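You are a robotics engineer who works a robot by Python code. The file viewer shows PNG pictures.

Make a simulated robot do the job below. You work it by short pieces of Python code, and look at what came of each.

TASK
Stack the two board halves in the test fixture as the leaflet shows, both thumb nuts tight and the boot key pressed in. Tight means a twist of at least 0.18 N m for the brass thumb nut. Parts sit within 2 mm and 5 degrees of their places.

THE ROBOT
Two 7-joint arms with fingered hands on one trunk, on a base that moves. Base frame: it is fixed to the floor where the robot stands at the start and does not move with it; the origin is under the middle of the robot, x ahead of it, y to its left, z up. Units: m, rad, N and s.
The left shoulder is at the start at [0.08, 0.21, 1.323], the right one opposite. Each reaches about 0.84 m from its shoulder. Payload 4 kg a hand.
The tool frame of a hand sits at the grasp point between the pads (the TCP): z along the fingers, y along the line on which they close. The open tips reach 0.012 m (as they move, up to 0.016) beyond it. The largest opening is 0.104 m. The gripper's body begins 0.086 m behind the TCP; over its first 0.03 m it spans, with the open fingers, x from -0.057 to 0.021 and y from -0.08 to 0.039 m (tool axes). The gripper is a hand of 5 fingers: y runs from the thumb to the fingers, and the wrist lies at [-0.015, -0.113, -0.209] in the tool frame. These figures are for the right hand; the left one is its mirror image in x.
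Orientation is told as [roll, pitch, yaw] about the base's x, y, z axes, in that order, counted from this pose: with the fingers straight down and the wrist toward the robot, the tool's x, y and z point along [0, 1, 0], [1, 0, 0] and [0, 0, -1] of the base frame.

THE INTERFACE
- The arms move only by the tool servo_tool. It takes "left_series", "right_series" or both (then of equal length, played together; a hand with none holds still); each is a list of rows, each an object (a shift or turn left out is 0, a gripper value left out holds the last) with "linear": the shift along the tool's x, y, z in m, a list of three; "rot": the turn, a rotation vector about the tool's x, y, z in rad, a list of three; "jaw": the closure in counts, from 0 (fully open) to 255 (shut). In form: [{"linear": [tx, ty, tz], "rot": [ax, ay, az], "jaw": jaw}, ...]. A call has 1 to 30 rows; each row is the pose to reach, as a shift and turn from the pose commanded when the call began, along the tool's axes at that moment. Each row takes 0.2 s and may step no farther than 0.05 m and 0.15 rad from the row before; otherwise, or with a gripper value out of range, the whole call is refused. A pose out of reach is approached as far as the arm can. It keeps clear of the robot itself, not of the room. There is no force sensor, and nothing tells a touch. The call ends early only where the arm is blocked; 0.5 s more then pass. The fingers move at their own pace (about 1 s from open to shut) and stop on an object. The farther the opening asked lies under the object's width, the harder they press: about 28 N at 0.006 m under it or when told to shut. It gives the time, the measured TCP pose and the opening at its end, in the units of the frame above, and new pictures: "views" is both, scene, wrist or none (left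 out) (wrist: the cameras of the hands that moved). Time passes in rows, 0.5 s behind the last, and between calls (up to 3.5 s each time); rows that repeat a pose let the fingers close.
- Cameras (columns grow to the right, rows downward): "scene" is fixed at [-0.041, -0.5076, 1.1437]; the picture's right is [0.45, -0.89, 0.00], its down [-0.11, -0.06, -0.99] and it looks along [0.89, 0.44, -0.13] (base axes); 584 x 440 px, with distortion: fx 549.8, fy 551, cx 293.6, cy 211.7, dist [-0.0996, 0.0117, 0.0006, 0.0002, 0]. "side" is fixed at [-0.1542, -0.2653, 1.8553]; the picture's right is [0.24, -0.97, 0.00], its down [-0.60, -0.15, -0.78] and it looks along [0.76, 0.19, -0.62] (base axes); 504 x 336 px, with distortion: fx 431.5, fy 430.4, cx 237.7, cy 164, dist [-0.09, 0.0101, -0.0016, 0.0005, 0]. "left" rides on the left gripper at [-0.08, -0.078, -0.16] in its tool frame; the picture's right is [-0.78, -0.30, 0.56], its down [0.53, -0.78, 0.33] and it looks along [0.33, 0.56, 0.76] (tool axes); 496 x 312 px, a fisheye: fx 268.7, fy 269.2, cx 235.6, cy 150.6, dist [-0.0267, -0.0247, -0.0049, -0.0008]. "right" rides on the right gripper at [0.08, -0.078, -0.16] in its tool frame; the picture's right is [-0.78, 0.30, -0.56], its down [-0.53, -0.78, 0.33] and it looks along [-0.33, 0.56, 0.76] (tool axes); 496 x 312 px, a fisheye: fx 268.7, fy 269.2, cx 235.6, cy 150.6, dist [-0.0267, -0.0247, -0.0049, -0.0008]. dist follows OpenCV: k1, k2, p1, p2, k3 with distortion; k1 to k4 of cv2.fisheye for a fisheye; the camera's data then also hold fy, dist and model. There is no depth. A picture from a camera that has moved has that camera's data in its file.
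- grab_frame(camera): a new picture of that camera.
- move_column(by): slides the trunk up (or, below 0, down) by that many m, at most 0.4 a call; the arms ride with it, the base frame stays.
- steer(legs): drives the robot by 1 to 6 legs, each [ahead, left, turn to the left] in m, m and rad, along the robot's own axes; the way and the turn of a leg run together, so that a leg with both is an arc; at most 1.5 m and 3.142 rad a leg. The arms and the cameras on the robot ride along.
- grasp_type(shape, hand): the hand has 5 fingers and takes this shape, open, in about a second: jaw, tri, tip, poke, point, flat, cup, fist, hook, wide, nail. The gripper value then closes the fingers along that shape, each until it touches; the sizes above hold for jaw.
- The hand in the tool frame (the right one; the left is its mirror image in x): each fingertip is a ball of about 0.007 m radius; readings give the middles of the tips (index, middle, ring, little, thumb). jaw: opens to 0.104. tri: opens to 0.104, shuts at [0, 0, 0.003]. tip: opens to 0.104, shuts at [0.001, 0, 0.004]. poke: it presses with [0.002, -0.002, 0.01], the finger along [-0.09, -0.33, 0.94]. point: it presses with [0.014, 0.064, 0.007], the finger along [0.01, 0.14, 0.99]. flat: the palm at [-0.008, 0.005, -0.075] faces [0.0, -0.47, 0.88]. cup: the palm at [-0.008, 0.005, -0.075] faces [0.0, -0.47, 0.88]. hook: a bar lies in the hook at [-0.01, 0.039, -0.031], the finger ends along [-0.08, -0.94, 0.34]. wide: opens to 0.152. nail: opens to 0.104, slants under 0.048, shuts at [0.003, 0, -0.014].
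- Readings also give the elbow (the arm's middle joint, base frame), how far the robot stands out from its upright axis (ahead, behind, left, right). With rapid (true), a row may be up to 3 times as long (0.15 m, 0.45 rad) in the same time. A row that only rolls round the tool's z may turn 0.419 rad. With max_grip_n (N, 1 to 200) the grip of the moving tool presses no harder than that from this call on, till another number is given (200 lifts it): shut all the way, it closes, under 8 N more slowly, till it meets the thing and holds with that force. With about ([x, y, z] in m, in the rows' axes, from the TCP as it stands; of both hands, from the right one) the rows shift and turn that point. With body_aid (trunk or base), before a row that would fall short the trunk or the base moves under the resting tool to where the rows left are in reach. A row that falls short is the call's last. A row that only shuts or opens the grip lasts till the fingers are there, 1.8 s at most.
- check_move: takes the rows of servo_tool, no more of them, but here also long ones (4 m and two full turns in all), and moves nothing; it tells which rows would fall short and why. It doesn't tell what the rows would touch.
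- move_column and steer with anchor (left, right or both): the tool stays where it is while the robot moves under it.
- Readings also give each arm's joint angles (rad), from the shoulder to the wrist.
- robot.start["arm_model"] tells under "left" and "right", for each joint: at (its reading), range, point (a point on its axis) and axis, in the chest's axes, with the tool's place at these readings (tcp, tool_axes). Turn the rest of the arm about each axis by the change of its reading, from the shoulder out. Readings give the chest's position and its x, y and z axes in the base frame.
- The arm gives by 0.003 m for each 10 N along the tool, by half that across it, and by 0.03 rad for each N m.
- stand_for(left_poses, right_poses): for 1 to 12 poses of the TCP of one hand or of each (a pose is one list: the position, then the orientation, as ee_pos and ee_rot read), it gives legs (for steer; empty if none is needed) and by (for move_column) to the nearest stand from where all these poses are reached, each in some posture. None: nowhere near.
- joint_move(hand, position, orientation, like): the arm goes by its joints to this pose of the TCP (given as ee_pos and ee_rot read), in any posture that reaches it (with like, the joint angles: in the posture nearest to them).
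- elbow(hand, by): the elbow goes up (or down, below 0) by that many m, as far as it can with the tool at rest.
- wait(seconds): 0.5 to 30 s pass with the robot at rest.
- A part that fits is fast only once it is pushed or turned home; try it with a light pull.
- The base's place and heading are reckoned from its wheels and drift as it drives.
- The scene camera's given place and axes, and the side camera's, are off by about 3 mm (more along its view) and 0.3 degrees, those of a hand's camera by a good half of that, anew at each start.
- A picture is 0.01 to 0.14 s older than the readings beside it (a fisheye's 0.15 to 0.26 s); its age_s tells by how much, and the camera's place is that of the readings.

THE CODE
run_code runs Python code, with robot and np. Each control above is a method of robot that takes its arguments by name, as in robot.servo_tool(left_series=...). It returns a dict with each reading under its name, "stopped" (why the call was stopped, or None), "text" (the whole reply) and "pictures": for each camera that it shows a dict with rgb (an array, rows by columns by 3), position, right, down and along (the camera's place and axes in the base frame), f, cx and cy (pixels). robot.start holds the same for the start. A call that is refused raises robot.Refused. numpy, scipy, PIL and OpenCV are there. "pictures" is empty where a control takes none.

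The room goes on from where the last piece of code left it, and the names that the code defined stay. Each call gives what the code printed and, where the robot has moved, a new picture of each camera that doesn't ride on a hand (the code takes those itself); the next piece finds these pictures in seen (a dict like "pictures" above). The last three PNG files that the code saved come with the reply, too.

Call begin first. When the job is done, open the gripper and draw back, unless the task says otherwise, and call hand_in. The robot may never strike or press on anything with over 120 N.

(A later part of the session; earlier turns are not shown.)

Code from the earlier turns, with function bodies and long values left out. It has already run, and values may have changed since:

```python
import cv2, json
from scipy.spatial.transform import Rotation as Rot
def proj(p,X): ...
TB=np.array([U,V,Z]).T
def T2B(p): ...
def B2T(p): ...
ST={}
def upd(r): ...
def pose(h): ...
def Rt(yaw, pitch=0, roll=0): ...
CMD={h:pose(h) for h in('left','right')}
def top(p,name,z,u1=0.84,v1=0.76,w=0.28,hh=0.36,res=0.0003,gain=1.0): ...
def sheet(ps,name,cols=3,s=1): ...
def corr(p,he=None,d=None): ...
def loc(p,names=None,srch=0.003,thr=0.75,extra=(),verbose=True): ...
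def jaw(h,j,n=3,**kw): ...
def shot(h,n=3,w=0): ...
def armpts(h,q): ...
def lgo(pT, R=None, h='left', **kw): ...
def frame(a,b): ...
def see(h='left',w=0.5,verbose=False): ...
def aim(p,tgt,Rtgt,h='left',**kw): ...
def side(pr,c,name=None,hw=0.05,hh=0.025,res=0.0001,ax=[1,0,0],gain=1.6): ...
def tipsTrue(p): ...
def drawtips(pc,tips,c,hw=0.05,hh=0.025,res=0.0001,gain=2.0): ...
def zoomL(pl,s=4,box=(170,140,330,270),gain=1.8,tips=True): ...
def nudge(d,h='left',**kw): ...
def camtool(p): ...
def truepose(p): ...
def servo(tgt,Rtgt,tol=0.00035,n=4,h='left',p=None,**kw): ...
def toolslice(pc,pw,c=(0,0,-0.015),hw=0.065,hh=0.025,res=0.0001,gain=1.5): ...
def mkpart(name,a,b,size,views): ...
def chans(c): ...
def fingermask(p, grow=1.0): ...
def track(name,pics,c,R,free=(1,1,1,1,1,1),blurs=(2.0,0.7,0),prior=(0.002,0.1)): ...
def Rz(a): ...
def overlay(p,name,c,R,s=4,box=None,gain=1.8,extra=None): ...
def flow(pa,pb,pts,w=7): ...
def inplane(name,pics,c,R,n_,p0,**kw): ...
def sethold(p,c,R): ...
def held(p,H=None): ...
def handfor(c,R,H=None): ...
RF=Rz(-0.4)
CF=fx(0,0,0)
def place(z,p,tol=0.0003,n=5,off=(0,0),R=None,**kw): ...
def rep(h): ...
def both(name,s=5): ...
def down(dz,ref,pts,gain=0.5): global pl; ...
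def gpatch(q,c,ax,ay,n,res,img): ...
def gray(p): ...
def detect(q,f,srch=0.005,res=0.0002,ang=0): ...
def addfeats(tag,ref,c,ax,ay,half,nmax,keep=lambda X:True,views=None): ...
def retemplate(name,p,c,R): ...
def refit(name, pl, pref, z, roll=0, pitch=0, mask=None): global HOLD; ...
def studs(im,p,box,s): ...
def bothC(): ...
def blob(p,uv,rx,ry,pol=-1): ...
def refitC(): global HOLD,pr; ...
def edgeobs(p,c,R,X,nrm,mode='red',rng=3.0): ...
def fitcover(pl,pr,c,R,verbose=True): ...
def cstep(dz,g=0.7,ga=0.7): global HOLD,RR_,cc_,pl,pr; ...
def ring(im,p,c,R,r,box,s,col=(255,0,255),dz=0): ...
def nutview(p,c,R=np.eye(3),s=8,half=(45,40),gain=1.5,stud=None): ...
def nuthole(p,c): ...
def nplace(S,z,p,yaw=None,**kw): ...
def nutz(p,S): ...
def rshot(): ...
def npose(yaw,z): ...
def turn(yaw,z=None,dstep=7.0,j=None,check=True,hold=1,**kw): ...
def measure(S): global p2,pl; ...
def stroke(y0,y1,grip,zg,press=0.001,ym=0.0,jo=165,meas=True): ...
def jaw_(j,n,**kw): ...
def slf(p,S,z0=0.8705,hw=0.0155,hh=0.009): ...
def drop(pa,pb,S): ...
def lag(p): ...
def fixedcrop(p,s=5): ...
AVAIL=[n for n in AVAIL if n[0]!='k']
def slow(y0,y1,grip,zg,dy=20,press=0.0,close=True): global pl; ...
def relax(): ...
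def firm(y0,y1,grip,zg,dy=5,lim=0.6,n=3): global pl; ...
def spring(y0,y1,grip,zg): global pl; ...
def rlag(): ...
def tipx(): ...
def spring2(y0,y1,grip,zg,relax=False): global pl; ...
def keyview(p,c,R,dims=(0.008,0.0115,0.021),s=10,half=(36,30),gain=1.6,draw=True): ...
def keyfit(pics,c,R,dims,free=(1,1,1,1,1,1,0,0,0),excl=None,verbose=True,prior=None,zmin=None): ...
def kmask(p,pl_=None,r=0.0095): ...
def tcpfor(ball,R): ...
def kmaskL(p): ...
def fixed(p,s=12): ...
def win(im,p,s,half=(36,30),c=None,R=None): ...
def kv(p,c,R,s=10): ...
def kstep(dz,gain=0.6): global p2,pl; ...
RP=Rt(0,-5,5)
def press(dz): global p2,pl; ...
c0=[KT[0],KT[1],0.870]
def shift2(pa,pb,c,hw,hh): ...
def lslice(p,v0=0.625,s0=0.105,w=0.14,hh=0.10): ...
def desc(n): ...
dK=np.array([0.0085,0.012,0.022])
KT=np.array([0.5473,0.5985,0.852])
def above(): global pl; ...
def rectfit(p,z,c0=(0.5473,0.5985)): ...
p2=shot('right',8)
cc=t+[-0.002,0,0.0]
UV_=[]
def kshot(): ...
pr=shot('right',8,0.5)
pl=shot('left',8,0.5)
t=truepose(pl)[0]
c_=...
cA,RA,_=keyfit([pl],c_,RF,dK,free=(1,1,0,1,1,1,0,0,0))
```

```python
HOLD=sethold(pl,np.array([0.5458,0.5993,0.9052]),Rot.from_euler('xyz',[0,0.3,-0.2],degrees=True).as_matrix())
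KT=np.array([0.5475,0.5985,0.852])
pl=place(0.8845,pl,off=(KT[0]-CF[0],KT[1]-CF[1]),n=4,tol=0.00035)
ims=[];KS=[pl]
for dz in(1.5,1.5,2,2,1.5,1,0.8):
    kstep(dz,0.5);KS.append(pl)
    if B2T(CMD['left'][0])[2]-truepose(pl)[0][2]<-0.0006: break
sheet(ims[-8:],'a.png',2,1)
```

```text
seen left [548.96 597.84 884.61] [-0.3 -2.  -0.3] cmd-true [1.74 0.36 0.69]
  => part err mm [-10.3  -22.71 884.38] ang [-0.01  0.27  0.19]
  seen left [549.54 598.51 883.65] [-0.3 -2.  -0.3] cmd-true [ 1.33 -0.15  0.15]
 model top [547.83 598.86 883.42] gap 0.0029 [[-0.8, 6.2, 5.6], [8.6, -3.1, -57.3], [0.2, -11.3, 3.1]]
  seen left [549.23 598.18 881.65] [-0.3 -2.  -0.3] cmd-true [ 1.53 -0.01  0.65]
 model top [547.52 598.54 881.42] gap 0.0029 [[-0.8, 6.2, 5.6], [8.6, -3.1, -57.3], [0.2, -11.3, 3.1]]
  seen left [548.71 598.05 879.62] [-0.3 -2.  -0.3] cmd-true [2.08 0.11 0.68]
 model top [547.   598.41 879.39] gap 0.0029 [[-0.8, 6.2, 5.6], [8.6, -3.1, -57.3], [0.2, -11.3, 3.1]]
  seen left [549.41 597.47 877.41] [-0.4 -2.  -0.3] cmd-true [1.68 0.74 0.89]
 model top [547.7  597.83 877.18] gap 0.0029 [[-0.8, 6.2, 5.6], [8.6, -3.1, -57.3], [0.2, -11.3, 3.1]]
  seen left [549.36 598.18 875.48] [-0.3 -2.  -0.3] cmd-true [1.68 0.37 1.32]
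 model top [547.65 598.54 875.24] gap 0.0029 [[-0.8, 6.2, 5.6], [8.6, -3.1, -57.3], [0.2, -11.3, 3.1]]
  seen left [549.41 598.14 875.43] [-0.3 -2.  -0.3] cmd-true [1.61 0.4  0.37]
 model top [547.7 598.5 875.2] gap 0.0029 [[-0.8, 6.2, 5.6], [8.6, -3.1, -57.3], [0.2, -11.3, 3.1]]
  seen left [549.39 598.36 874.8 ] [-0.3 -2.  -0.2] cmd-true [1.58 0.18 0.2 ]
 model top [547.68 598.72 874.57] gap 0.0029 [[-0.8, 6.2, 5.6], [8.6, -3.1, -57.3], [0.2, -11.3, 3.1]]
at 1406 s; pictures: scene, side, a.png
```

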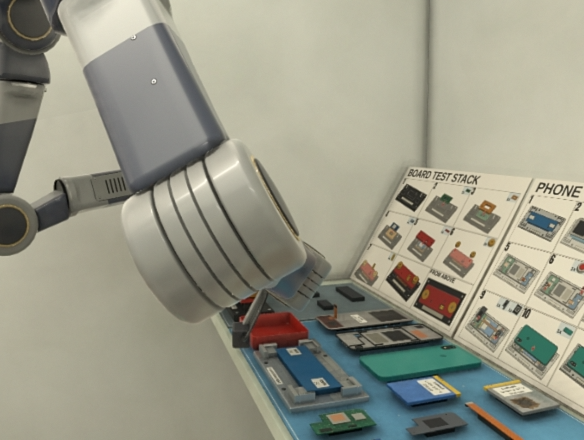

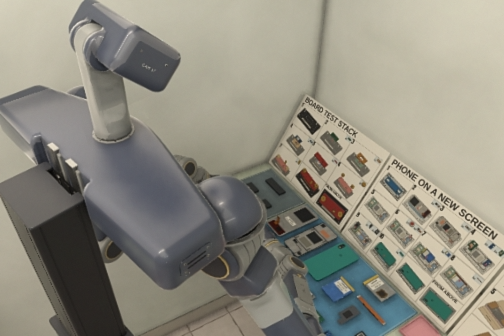

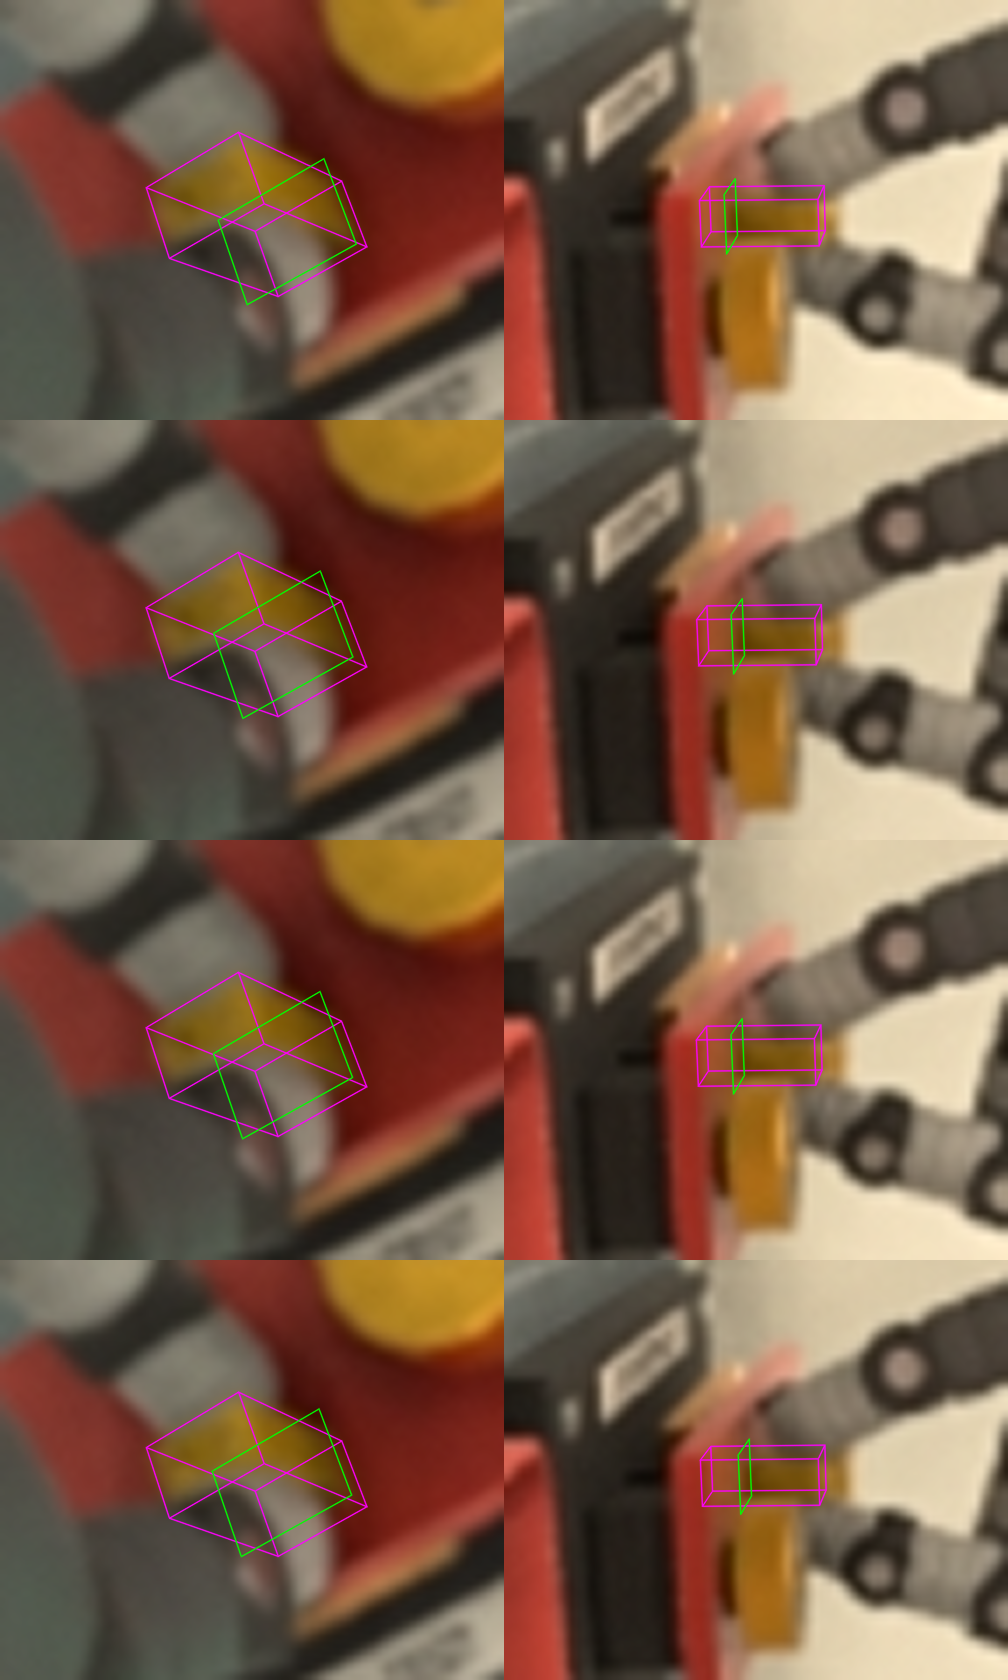

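```python
jaw('left',205,5)
nudge([0,0,5],step=0.002);nudge([0,0,25],step=0.008)
RREF4=shot('right',16,0.5);RREF4['d']=pr['d']
im=above();KW5=pl
sheet([im,side(RREF4,c0,hw=0.02,hh=0.016,res=0.00005,gain=1.5)],'a.png',2,1)
```

```text
left jaw 205 gap 0.0212 [[0.0004, 0.0167, 0.0042], [0.0092, -0.0036, -0.0477], [0.0243, -0.0048, -0.0553], [0.0371, -0.0084, -0.0629], [-0.0004, -0.0179, 0.0034]]
[0.5469 0.5998 1.0179]
  top face at u 547.16 v 598.64 yaw -1.57 size 8.47 x 12.16
at 1414 s; pictures: scene, side, a.png
```

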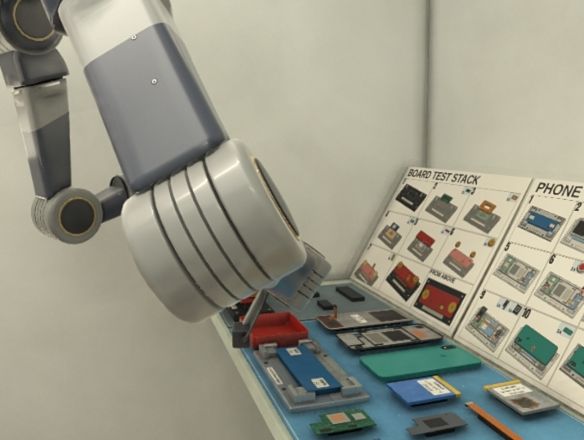

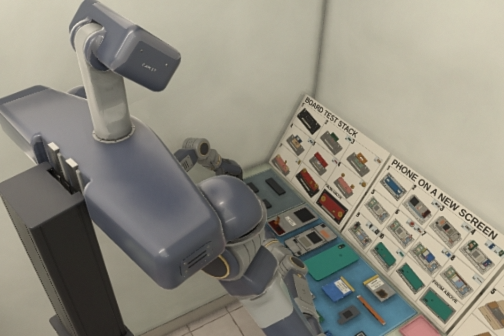

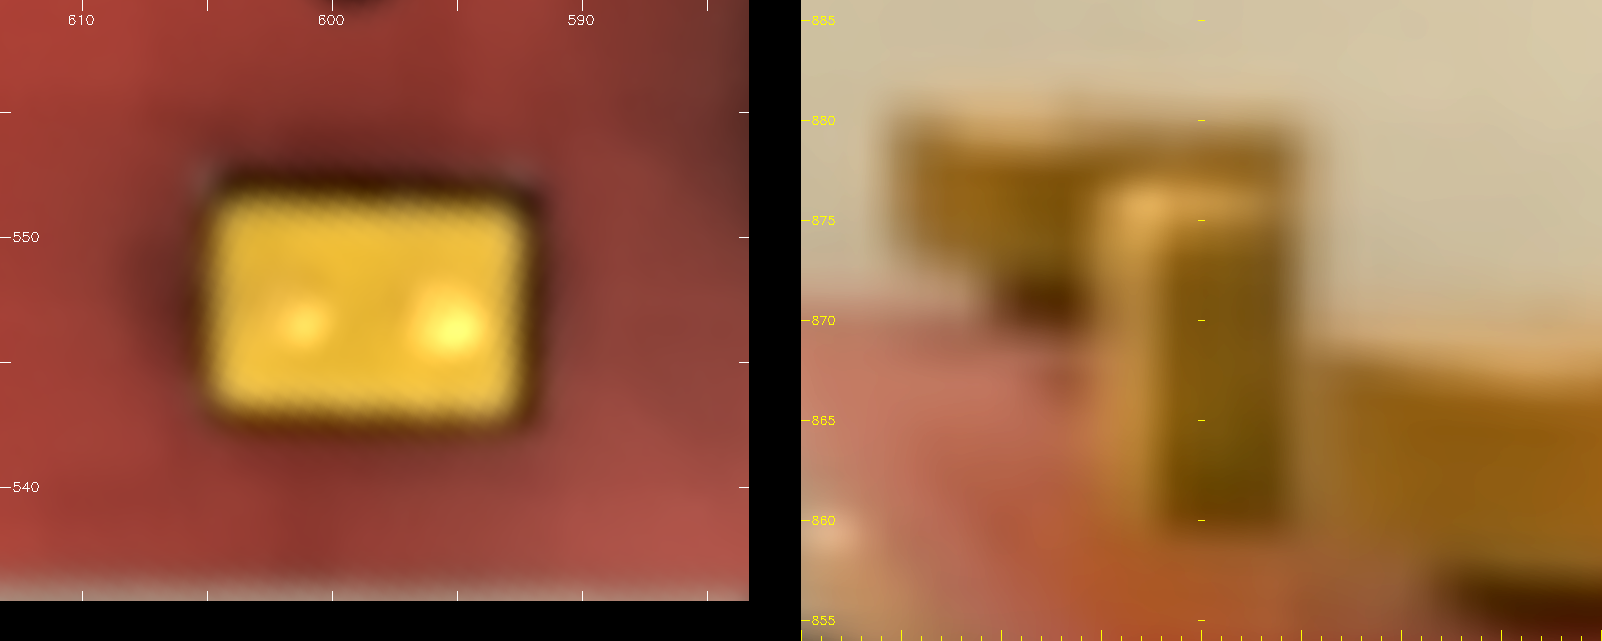

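```python
lgo([0.626,0.676,0.90],step=0.02);lgo([KT[0]+0.003,KT[1]+0.005,0.935],Rt(0,-5,5),step=0.025)
upd(robot.grasp_type(shape='poke',hand='left'))
pl=see();tp=np.array([-0.0022,0.0010,0.003]);print(ST['left_fingertips'][0])
tg=np.array([0.5434,0.5986,0.888])-(TB.T@RP)@tp
pl=servo(tg+[0,0,0.008],RP,p=pl,n=2,tol=0.0005,step=0.008)
pl=servo(tg,RP,p=pl,n=3,tol=0.0004,step=0.003);z_off=B2T(CMD['left'][0])[2]-truepose(pl)[0][2]
p2=shot('right',16);p2['d']=pr['d'];print(tipsTrue(pl)[0])
sheet([side(p2,[KT[0],KT[1],0.882],hw=0.018,hh=0.018,res=0.00005,gain=1.6),keyview(pl,np.array([0.54715,0.5986,0.875]),RF,dK,gain=2.0)],'a.png',2,1)
```

```text
seen left [549.04 604.47 935.23] [ 0.  -4.9  4.7] cmd-true [ 1.46 -0.97 -0.23]
[-0.0015, 0.0008, 0.0026]
  seen left [542.08 599.76 898.25] [ 0.  -5.   5.1] cmd-true [ 1.51 -0.21  0.6 ]
  seen left [541.99 600.34 899.44] [ 0.  -5.1  5.1] cmd-true [ 1.65 -0.02  0.25]
  seen left [542.96 600.78 890.71] [ 0.  -5.1  5.1] cmd-true [ 0.82 -0.27  0.61]
  seen left [541.64 600.4  891.44] [ 0.  -5.   5.1] cmd-true [ 1.3  -0.14  0.25]
  seen left [541.65 600.8  890.96] [ 0.  -5.   5.1] cmd-true [ 1.78 -0.41  0.37]
[0.5408 0.5977 0.8875]
at 1426 s; pictures: scene, side, a.png
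```

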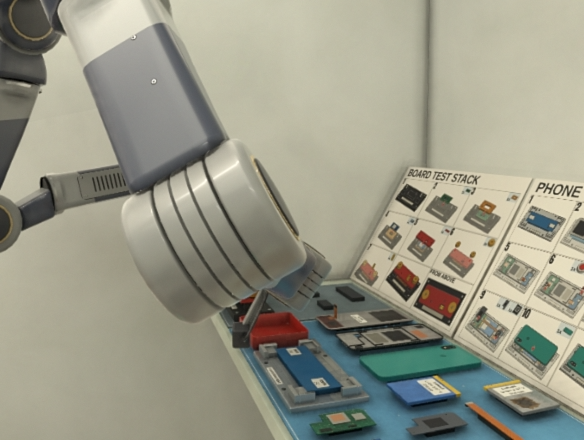

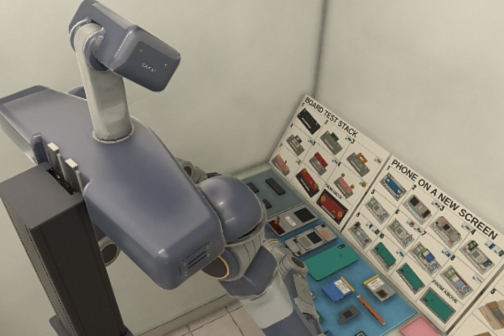

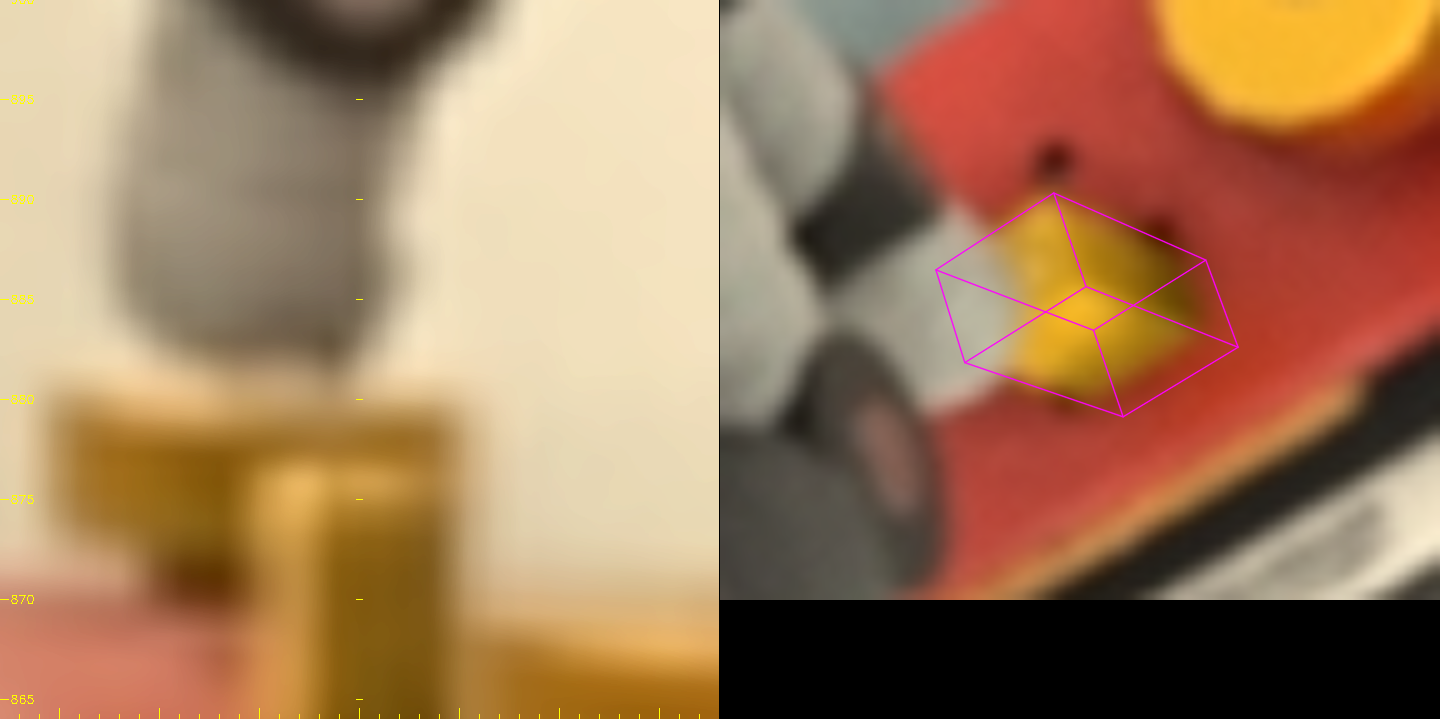

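```python
nudge([1.0,0.2,0],step=0.001)
ims=[];PL=[]
def press(dz,du=0):
    global pl,p2
    nudge([du,0,-dz],step=0.0008);pl=shot('left',3,0.5);loc(pl,AVAIL,verbose=False,srch=0.004);p2=shot('right',8);p2['d']=pr['d']
    t=truepose(pl)[0];give=t[2]-(B2T(CMD['left'][0])[2]-z_off);T=tipsTrue(pl)[0]
    print('cmd %.1f'%(B2T(CMD['left'][0])[2]*1000),'tcp',(t*1000).round(1),'tip',(T*1000).round(1),'give %.1f mm ~ %.0f N'%(give*1000,give/0.0003),ST['left_fingertips'][0],'chest',ST['chest axes'][2])
    ims.append(side(p2,[KT[0],KT[1],0.873],hw=0.014,hh=0.018,res=0.00006,gain=1.6));PL.append((pl,p2));return give,T
for dz in(4,2,2,2,2,2):
    give,T=press(dz)
    if give>0.0088 or T[2]<0.879: break
sheet(ims,'a.png',3,1)
```

```text
cmd 887.3 tcp [543.1 600.7 887. ] tip [542.2 597.6 883.5] give 0.0 mm ~ 0 N [-0.0034, -0.0012, 0.0031] chest [0.0012, -0.001, 1.0]
cmd 885.3 tcp [542.7 600.3 886.4] tip [543.1 599.2 883.5] give 1.5 mm ~ 5 N [-0.0013, 0.0001, 0.0028] chest [0.001, -0.0009, 1.0]
cmd 883.3 tcp [543.4 600.1 886. ] tip [542.9 598.3 883.3] give 3.0 mm ~ 10 N [-0.002, -0.0007, 0.0024] chest [0.0005, -0.0008, 1.0]
cmd 881.3 tcp [543.3 600.  885.7] tip [543.8 597.7 882.6] give 4.7 mm ~ 16 N [-0.0025, 0.0002, 0.0029] chest [0.0, -0.0007, 1.0]
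cmd 879.3 tcp [543.8 600.  885.9] tip [544.3 597.7 882.8] give 6.9 mm ~ 23 N [-0.0025, 0.0002, 0.0029] chest [-0.0002, -0.0006, 1.0]
cmd 877.3 tcp [544.3 600.2 885.6] tip [544.2 598.2 881.8] give 8.6 mm ~ 29 N [-0.0023, -0.0005, 0.0036] chest [-0.0002, -0.0008, 1.0]
at 1439 s; pictures: scene, side, a.png
```

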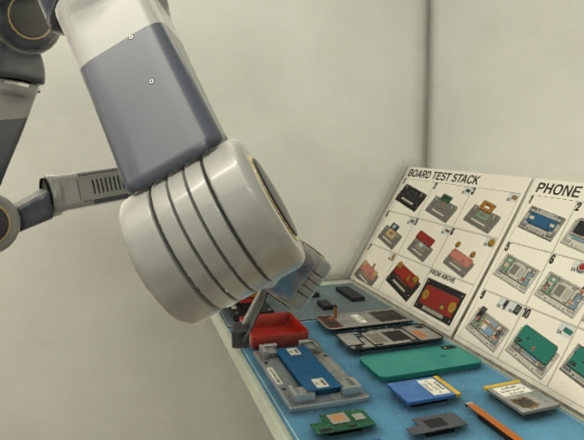

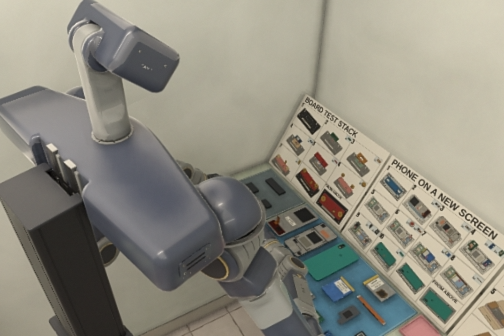

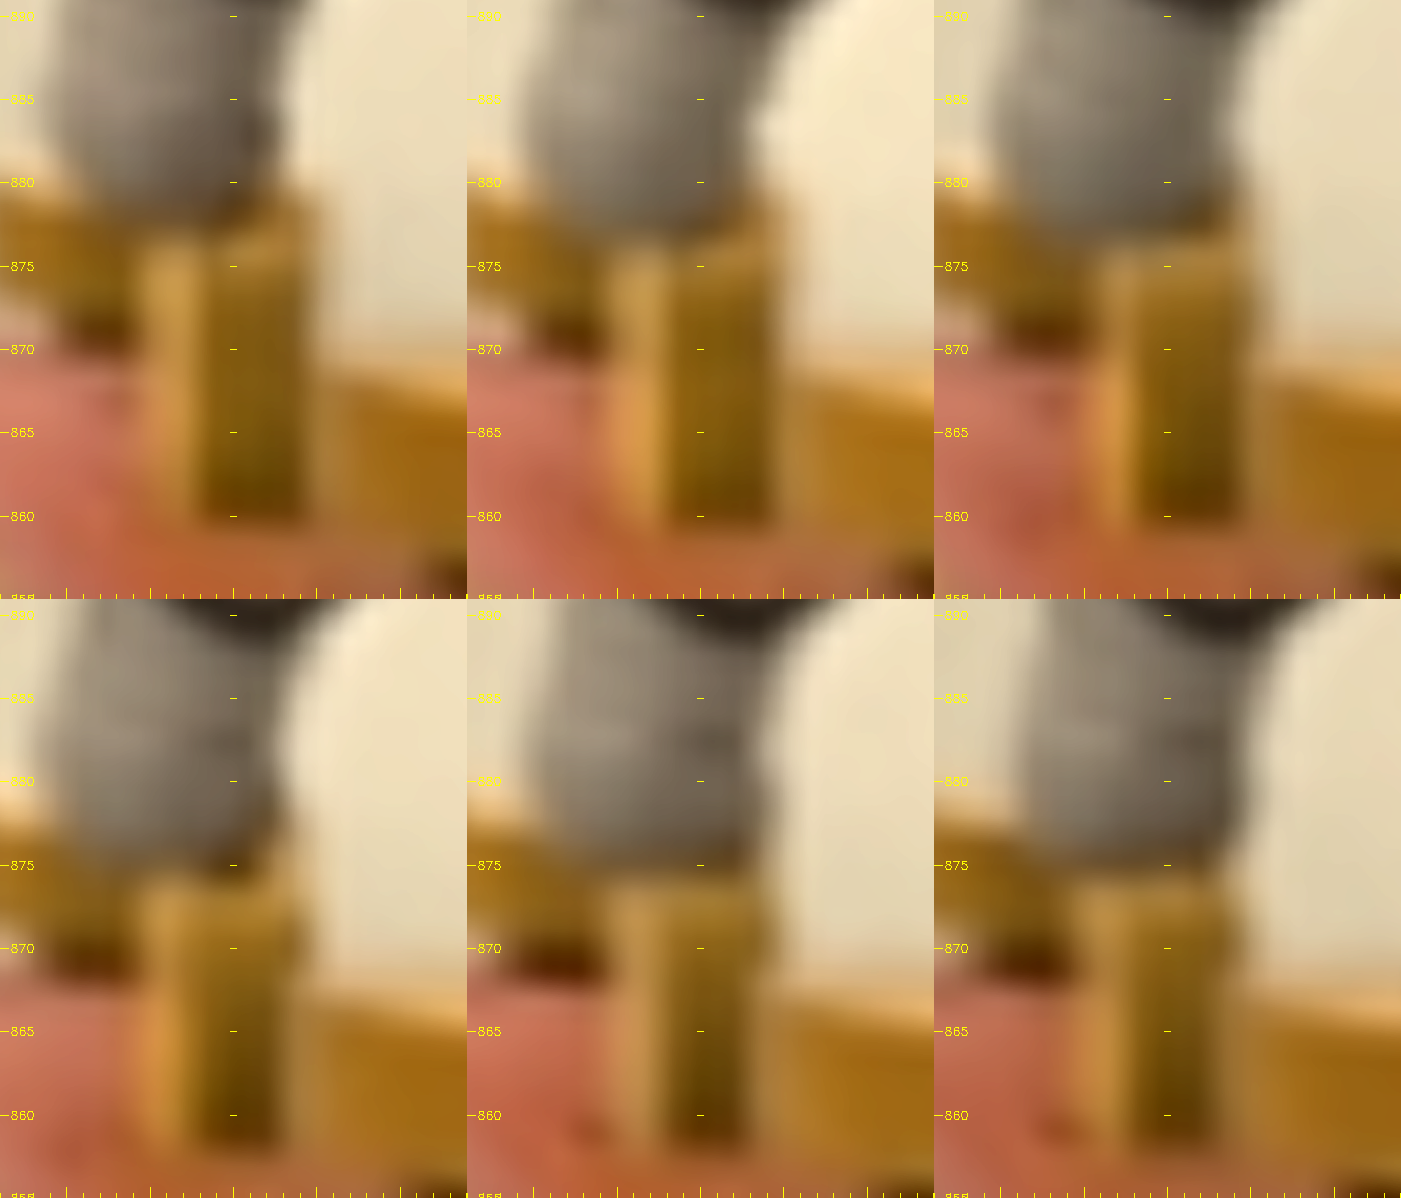

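```python
for dz in(2,2,2):
    give,T=press(dz,-0.3)
    if give>0.0142 or T[2]<0.879: break
sheet(ims[-3:],'a.png',3,1)
sheet([keyview(p,np.array([0.54715,0.5986,0.875]),RF,dK,gain=2.4,s=9) for p,q in (PL[0],PL[2],PL[3],PL[5],PL[-2],PL[-1])],'b.png',3,1)
```

```text
cmd 875.3 tcp [545.6 600.4 884.9] tip [544.7 598.5 882.4] give 9.9 mm ~ 33 N [-0.0021, -0.0012, 0.0022] chest [-0.0004, -0.0008, 1.0]
cmd 873.3 tcp [544.3 599.9 885.8] tip [545.3 598.2 882.7] give 12.8 mm ~ 43 N [-0.002, 0.0007, 0.003] chest [-0.0013, -0.0004, 1.0]
cmd 871.3 tcp [545.2 600.2 885.4] tip [545.2 598.3 881.8] give 14.4 mm ~ 48 N [-0.0022, -0.0004, 0.0033] chest [-0.0013, -0.0005, 1.0]
at 1447 s; pictures: scene, side, a.png, b.png
```

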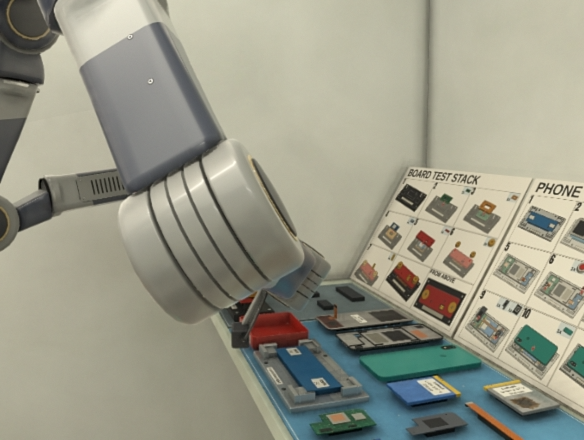

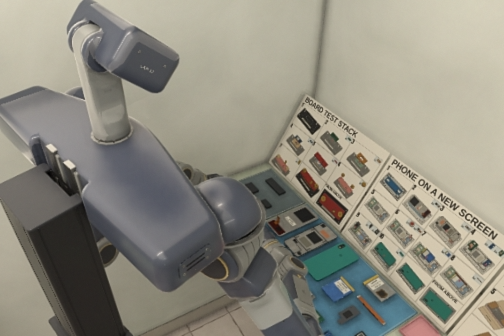

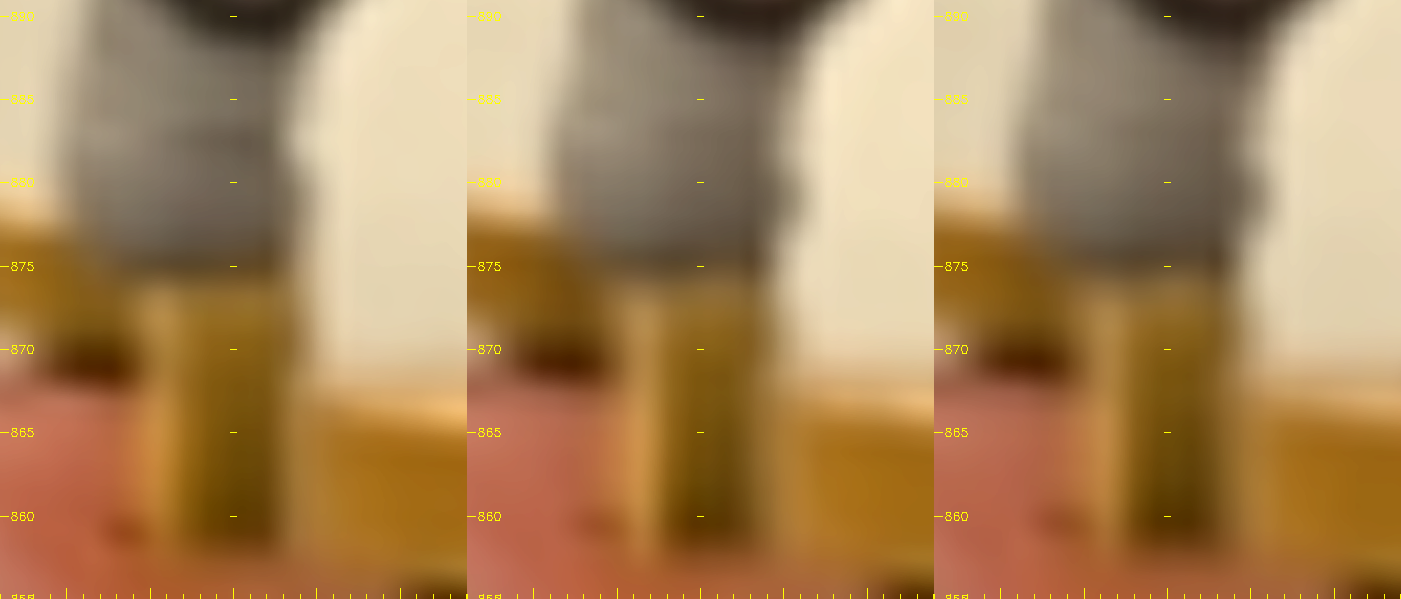

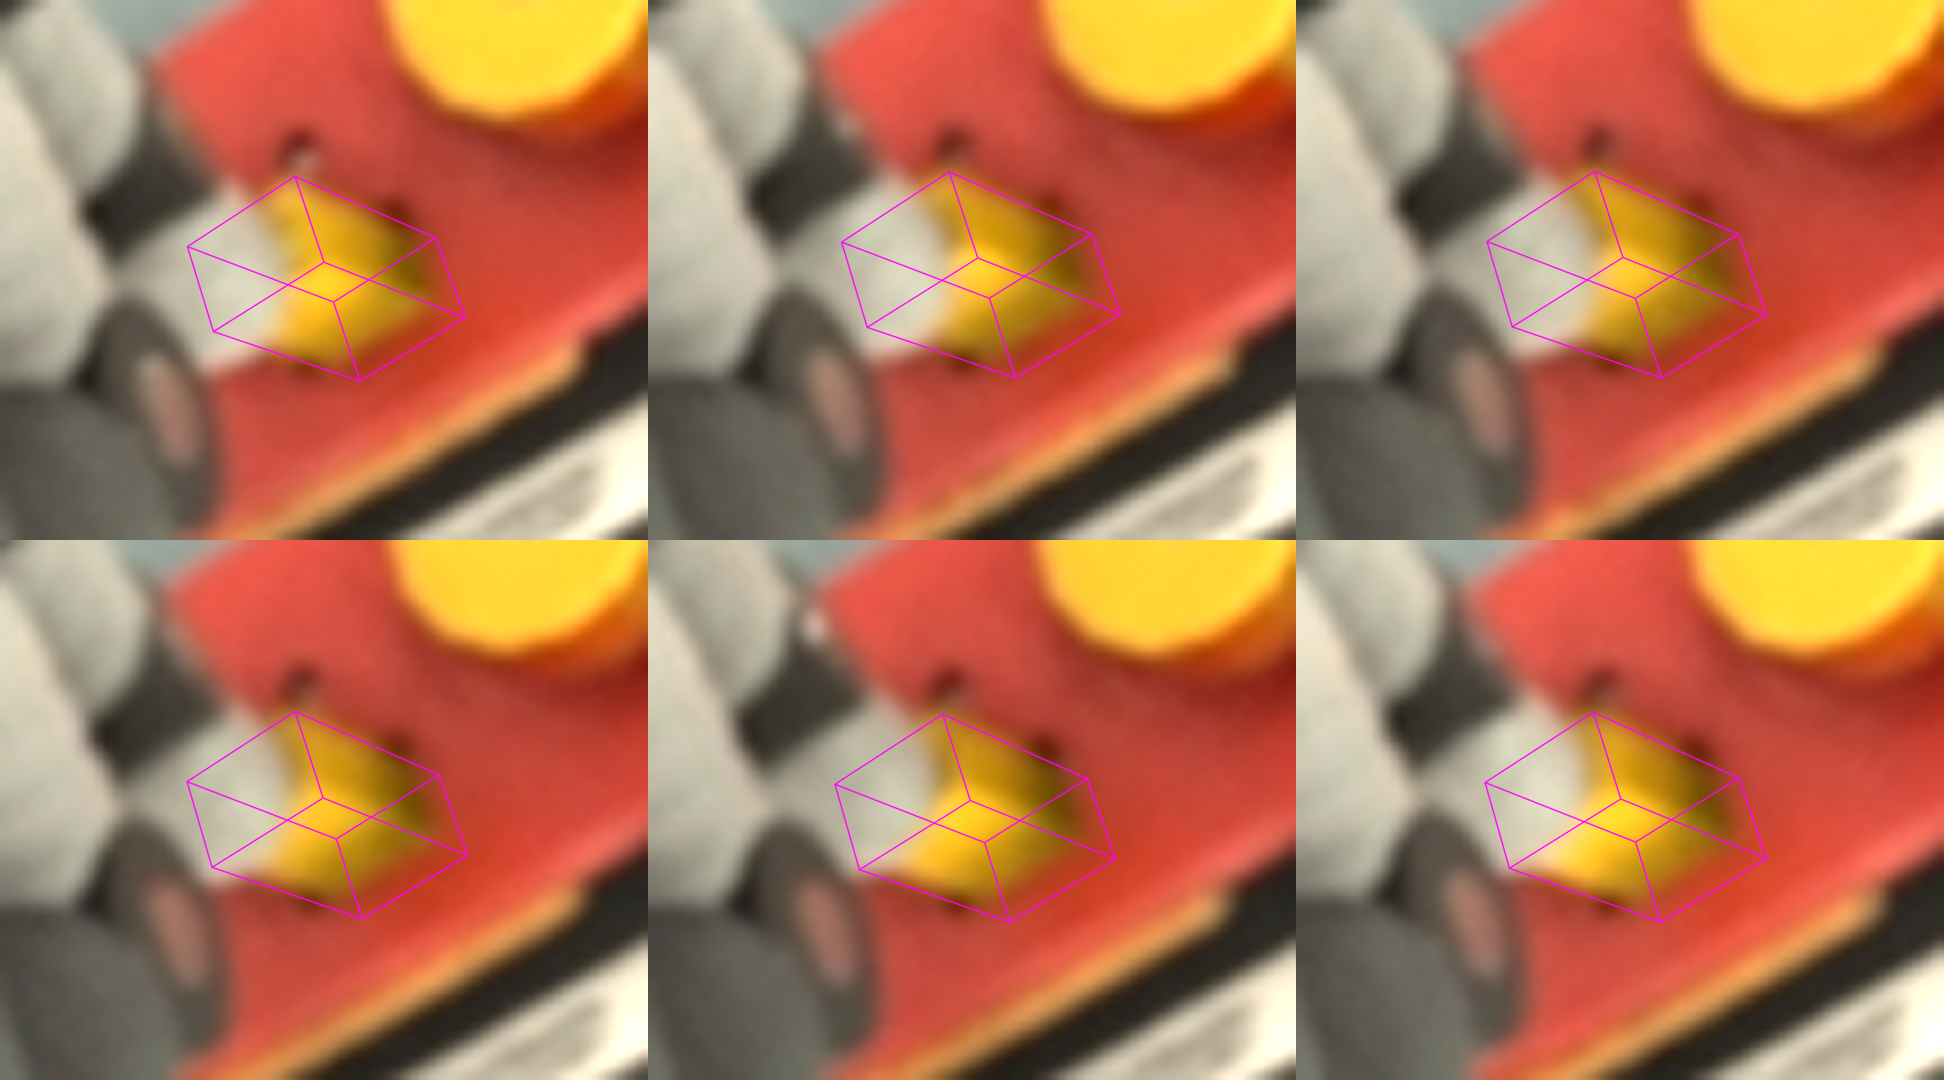

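```python
nudge([0,0,17],step=0.002);nudge([0,0,25],step=0.008)
RREF5=shot('right',16,0.5);RREF5['d']=pr['d']
print('key top',shift2(RREF4,RREF5,[KT[0],KT[1],0.8745],0.006,0.0035),'nut',shift2(RREF4,RREF5,[KT[0]+0.022,KT[1],0.863],0.014,0.009),'cover',shift2(RREF4,RREF5,[KT[0]-0.018,KT[1],0.866],0.008,0.008))
im=above();KW6=pl
sheet([side(RREF4,c0,hw=0.02,hh=0.016,res=0.00005,gain=1.5),side(RREF5,c0,hw=0.02,hh=0.016,res=0.00005,gain=1.5),im],'a.png',2,1)
```

```text
key top (np.float64(-0.18), np.float64(-1.42), 0.987) nut (np.float64(-0.48), np.float64(-1.77), 0.996) cover (np.float64(-0.57), np.float64(-0.69), 0.896)
[0.5466 0.5996 1.0184]
  top face at u 547.40 v 598.86 yaw -1.64 size 8.44 x 12.16
at 1459 s; pictures: scene, side, a.png
```

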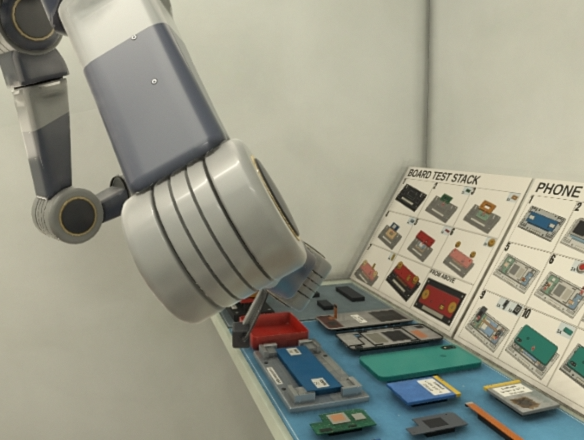

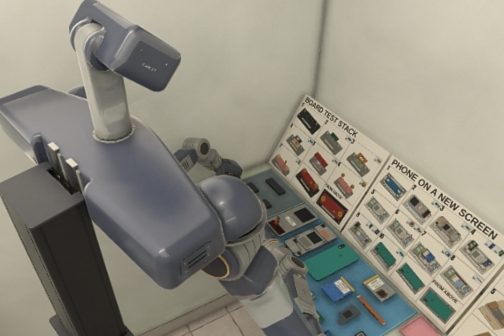

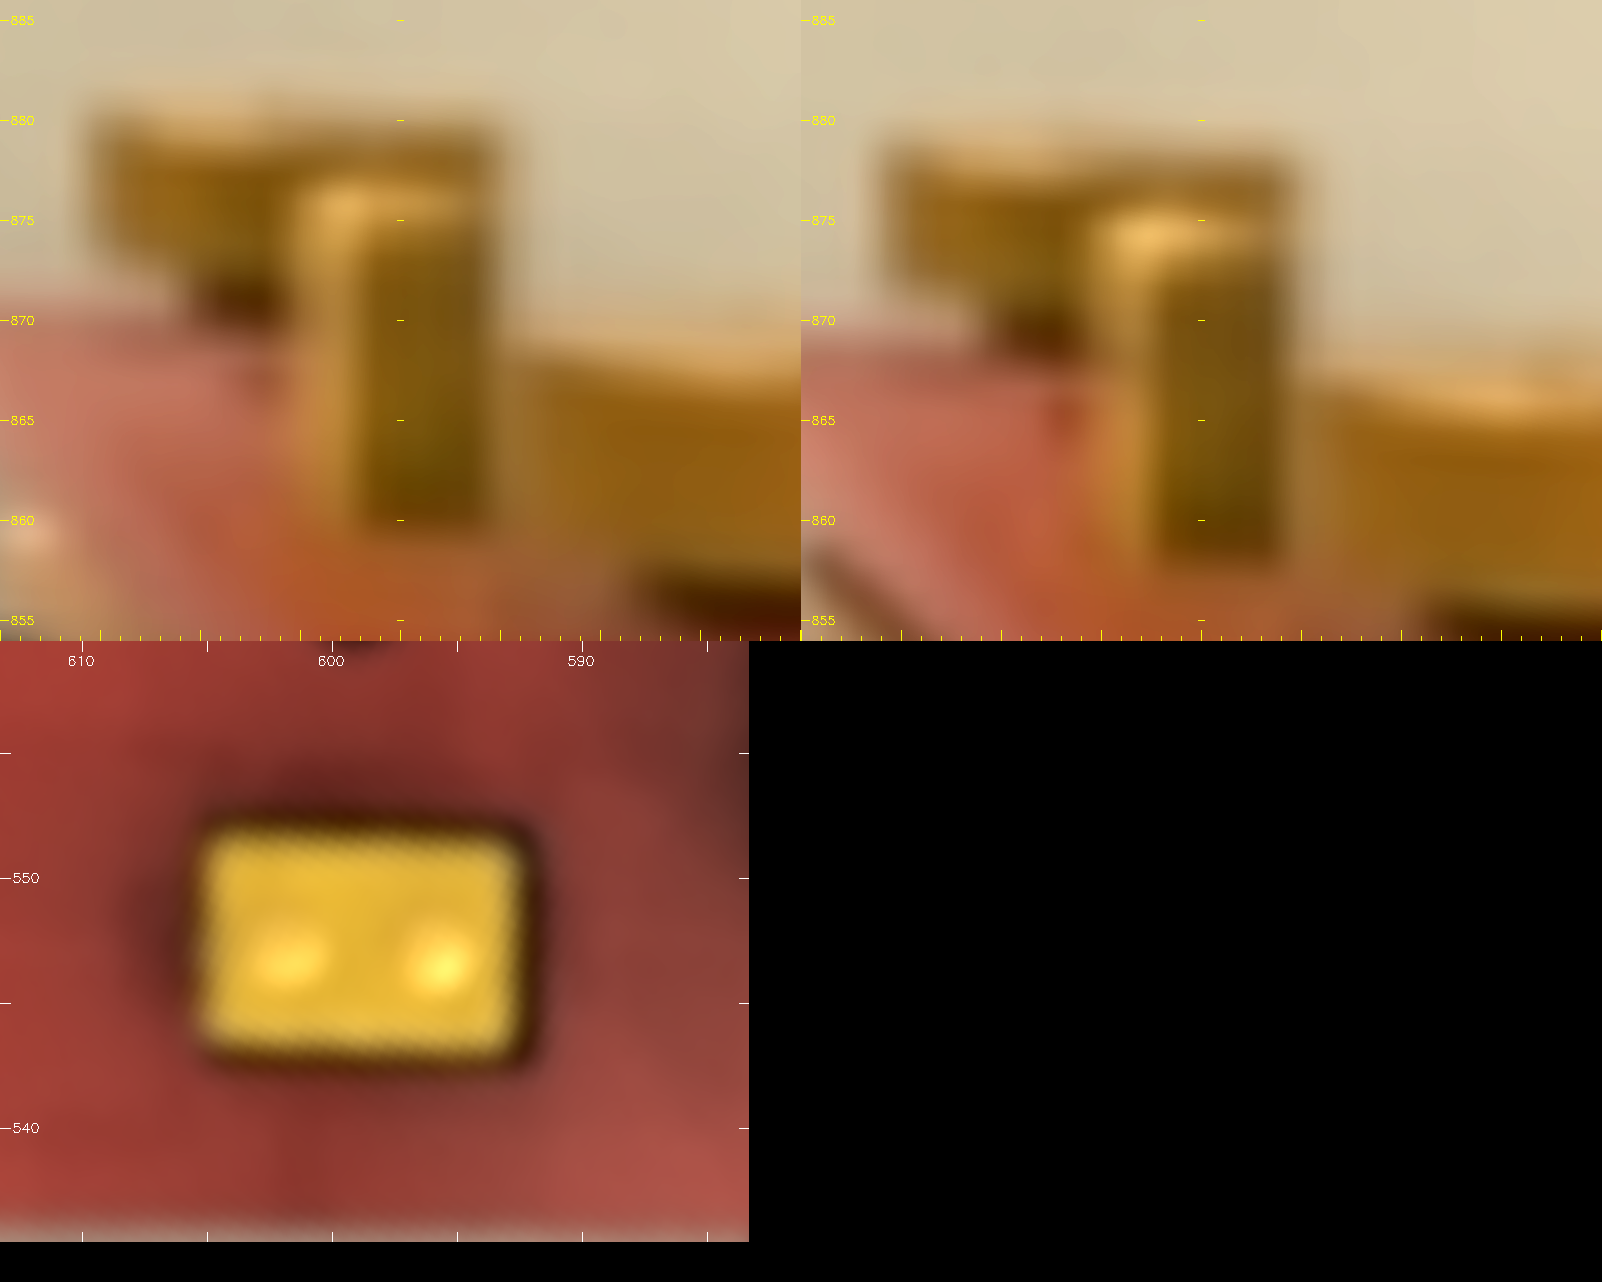

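```python
sheet([side(p,[KT[0],KT[1],0.855],hw=0.05,hh=0.025,res=0.00007,gain=2.0) for p in(RREF4,RREF5)],'a.png',1,1)
sheet([top(corr(p),None,0.851,u1=0.59,v1=0.70,w=0.16,hh=0.075,res=0.0001,gain=1.8) for p in(KW5,KW6)],'b.png',1,1)
```

```text
at 1459 s; pictures: a.png, b.png
```

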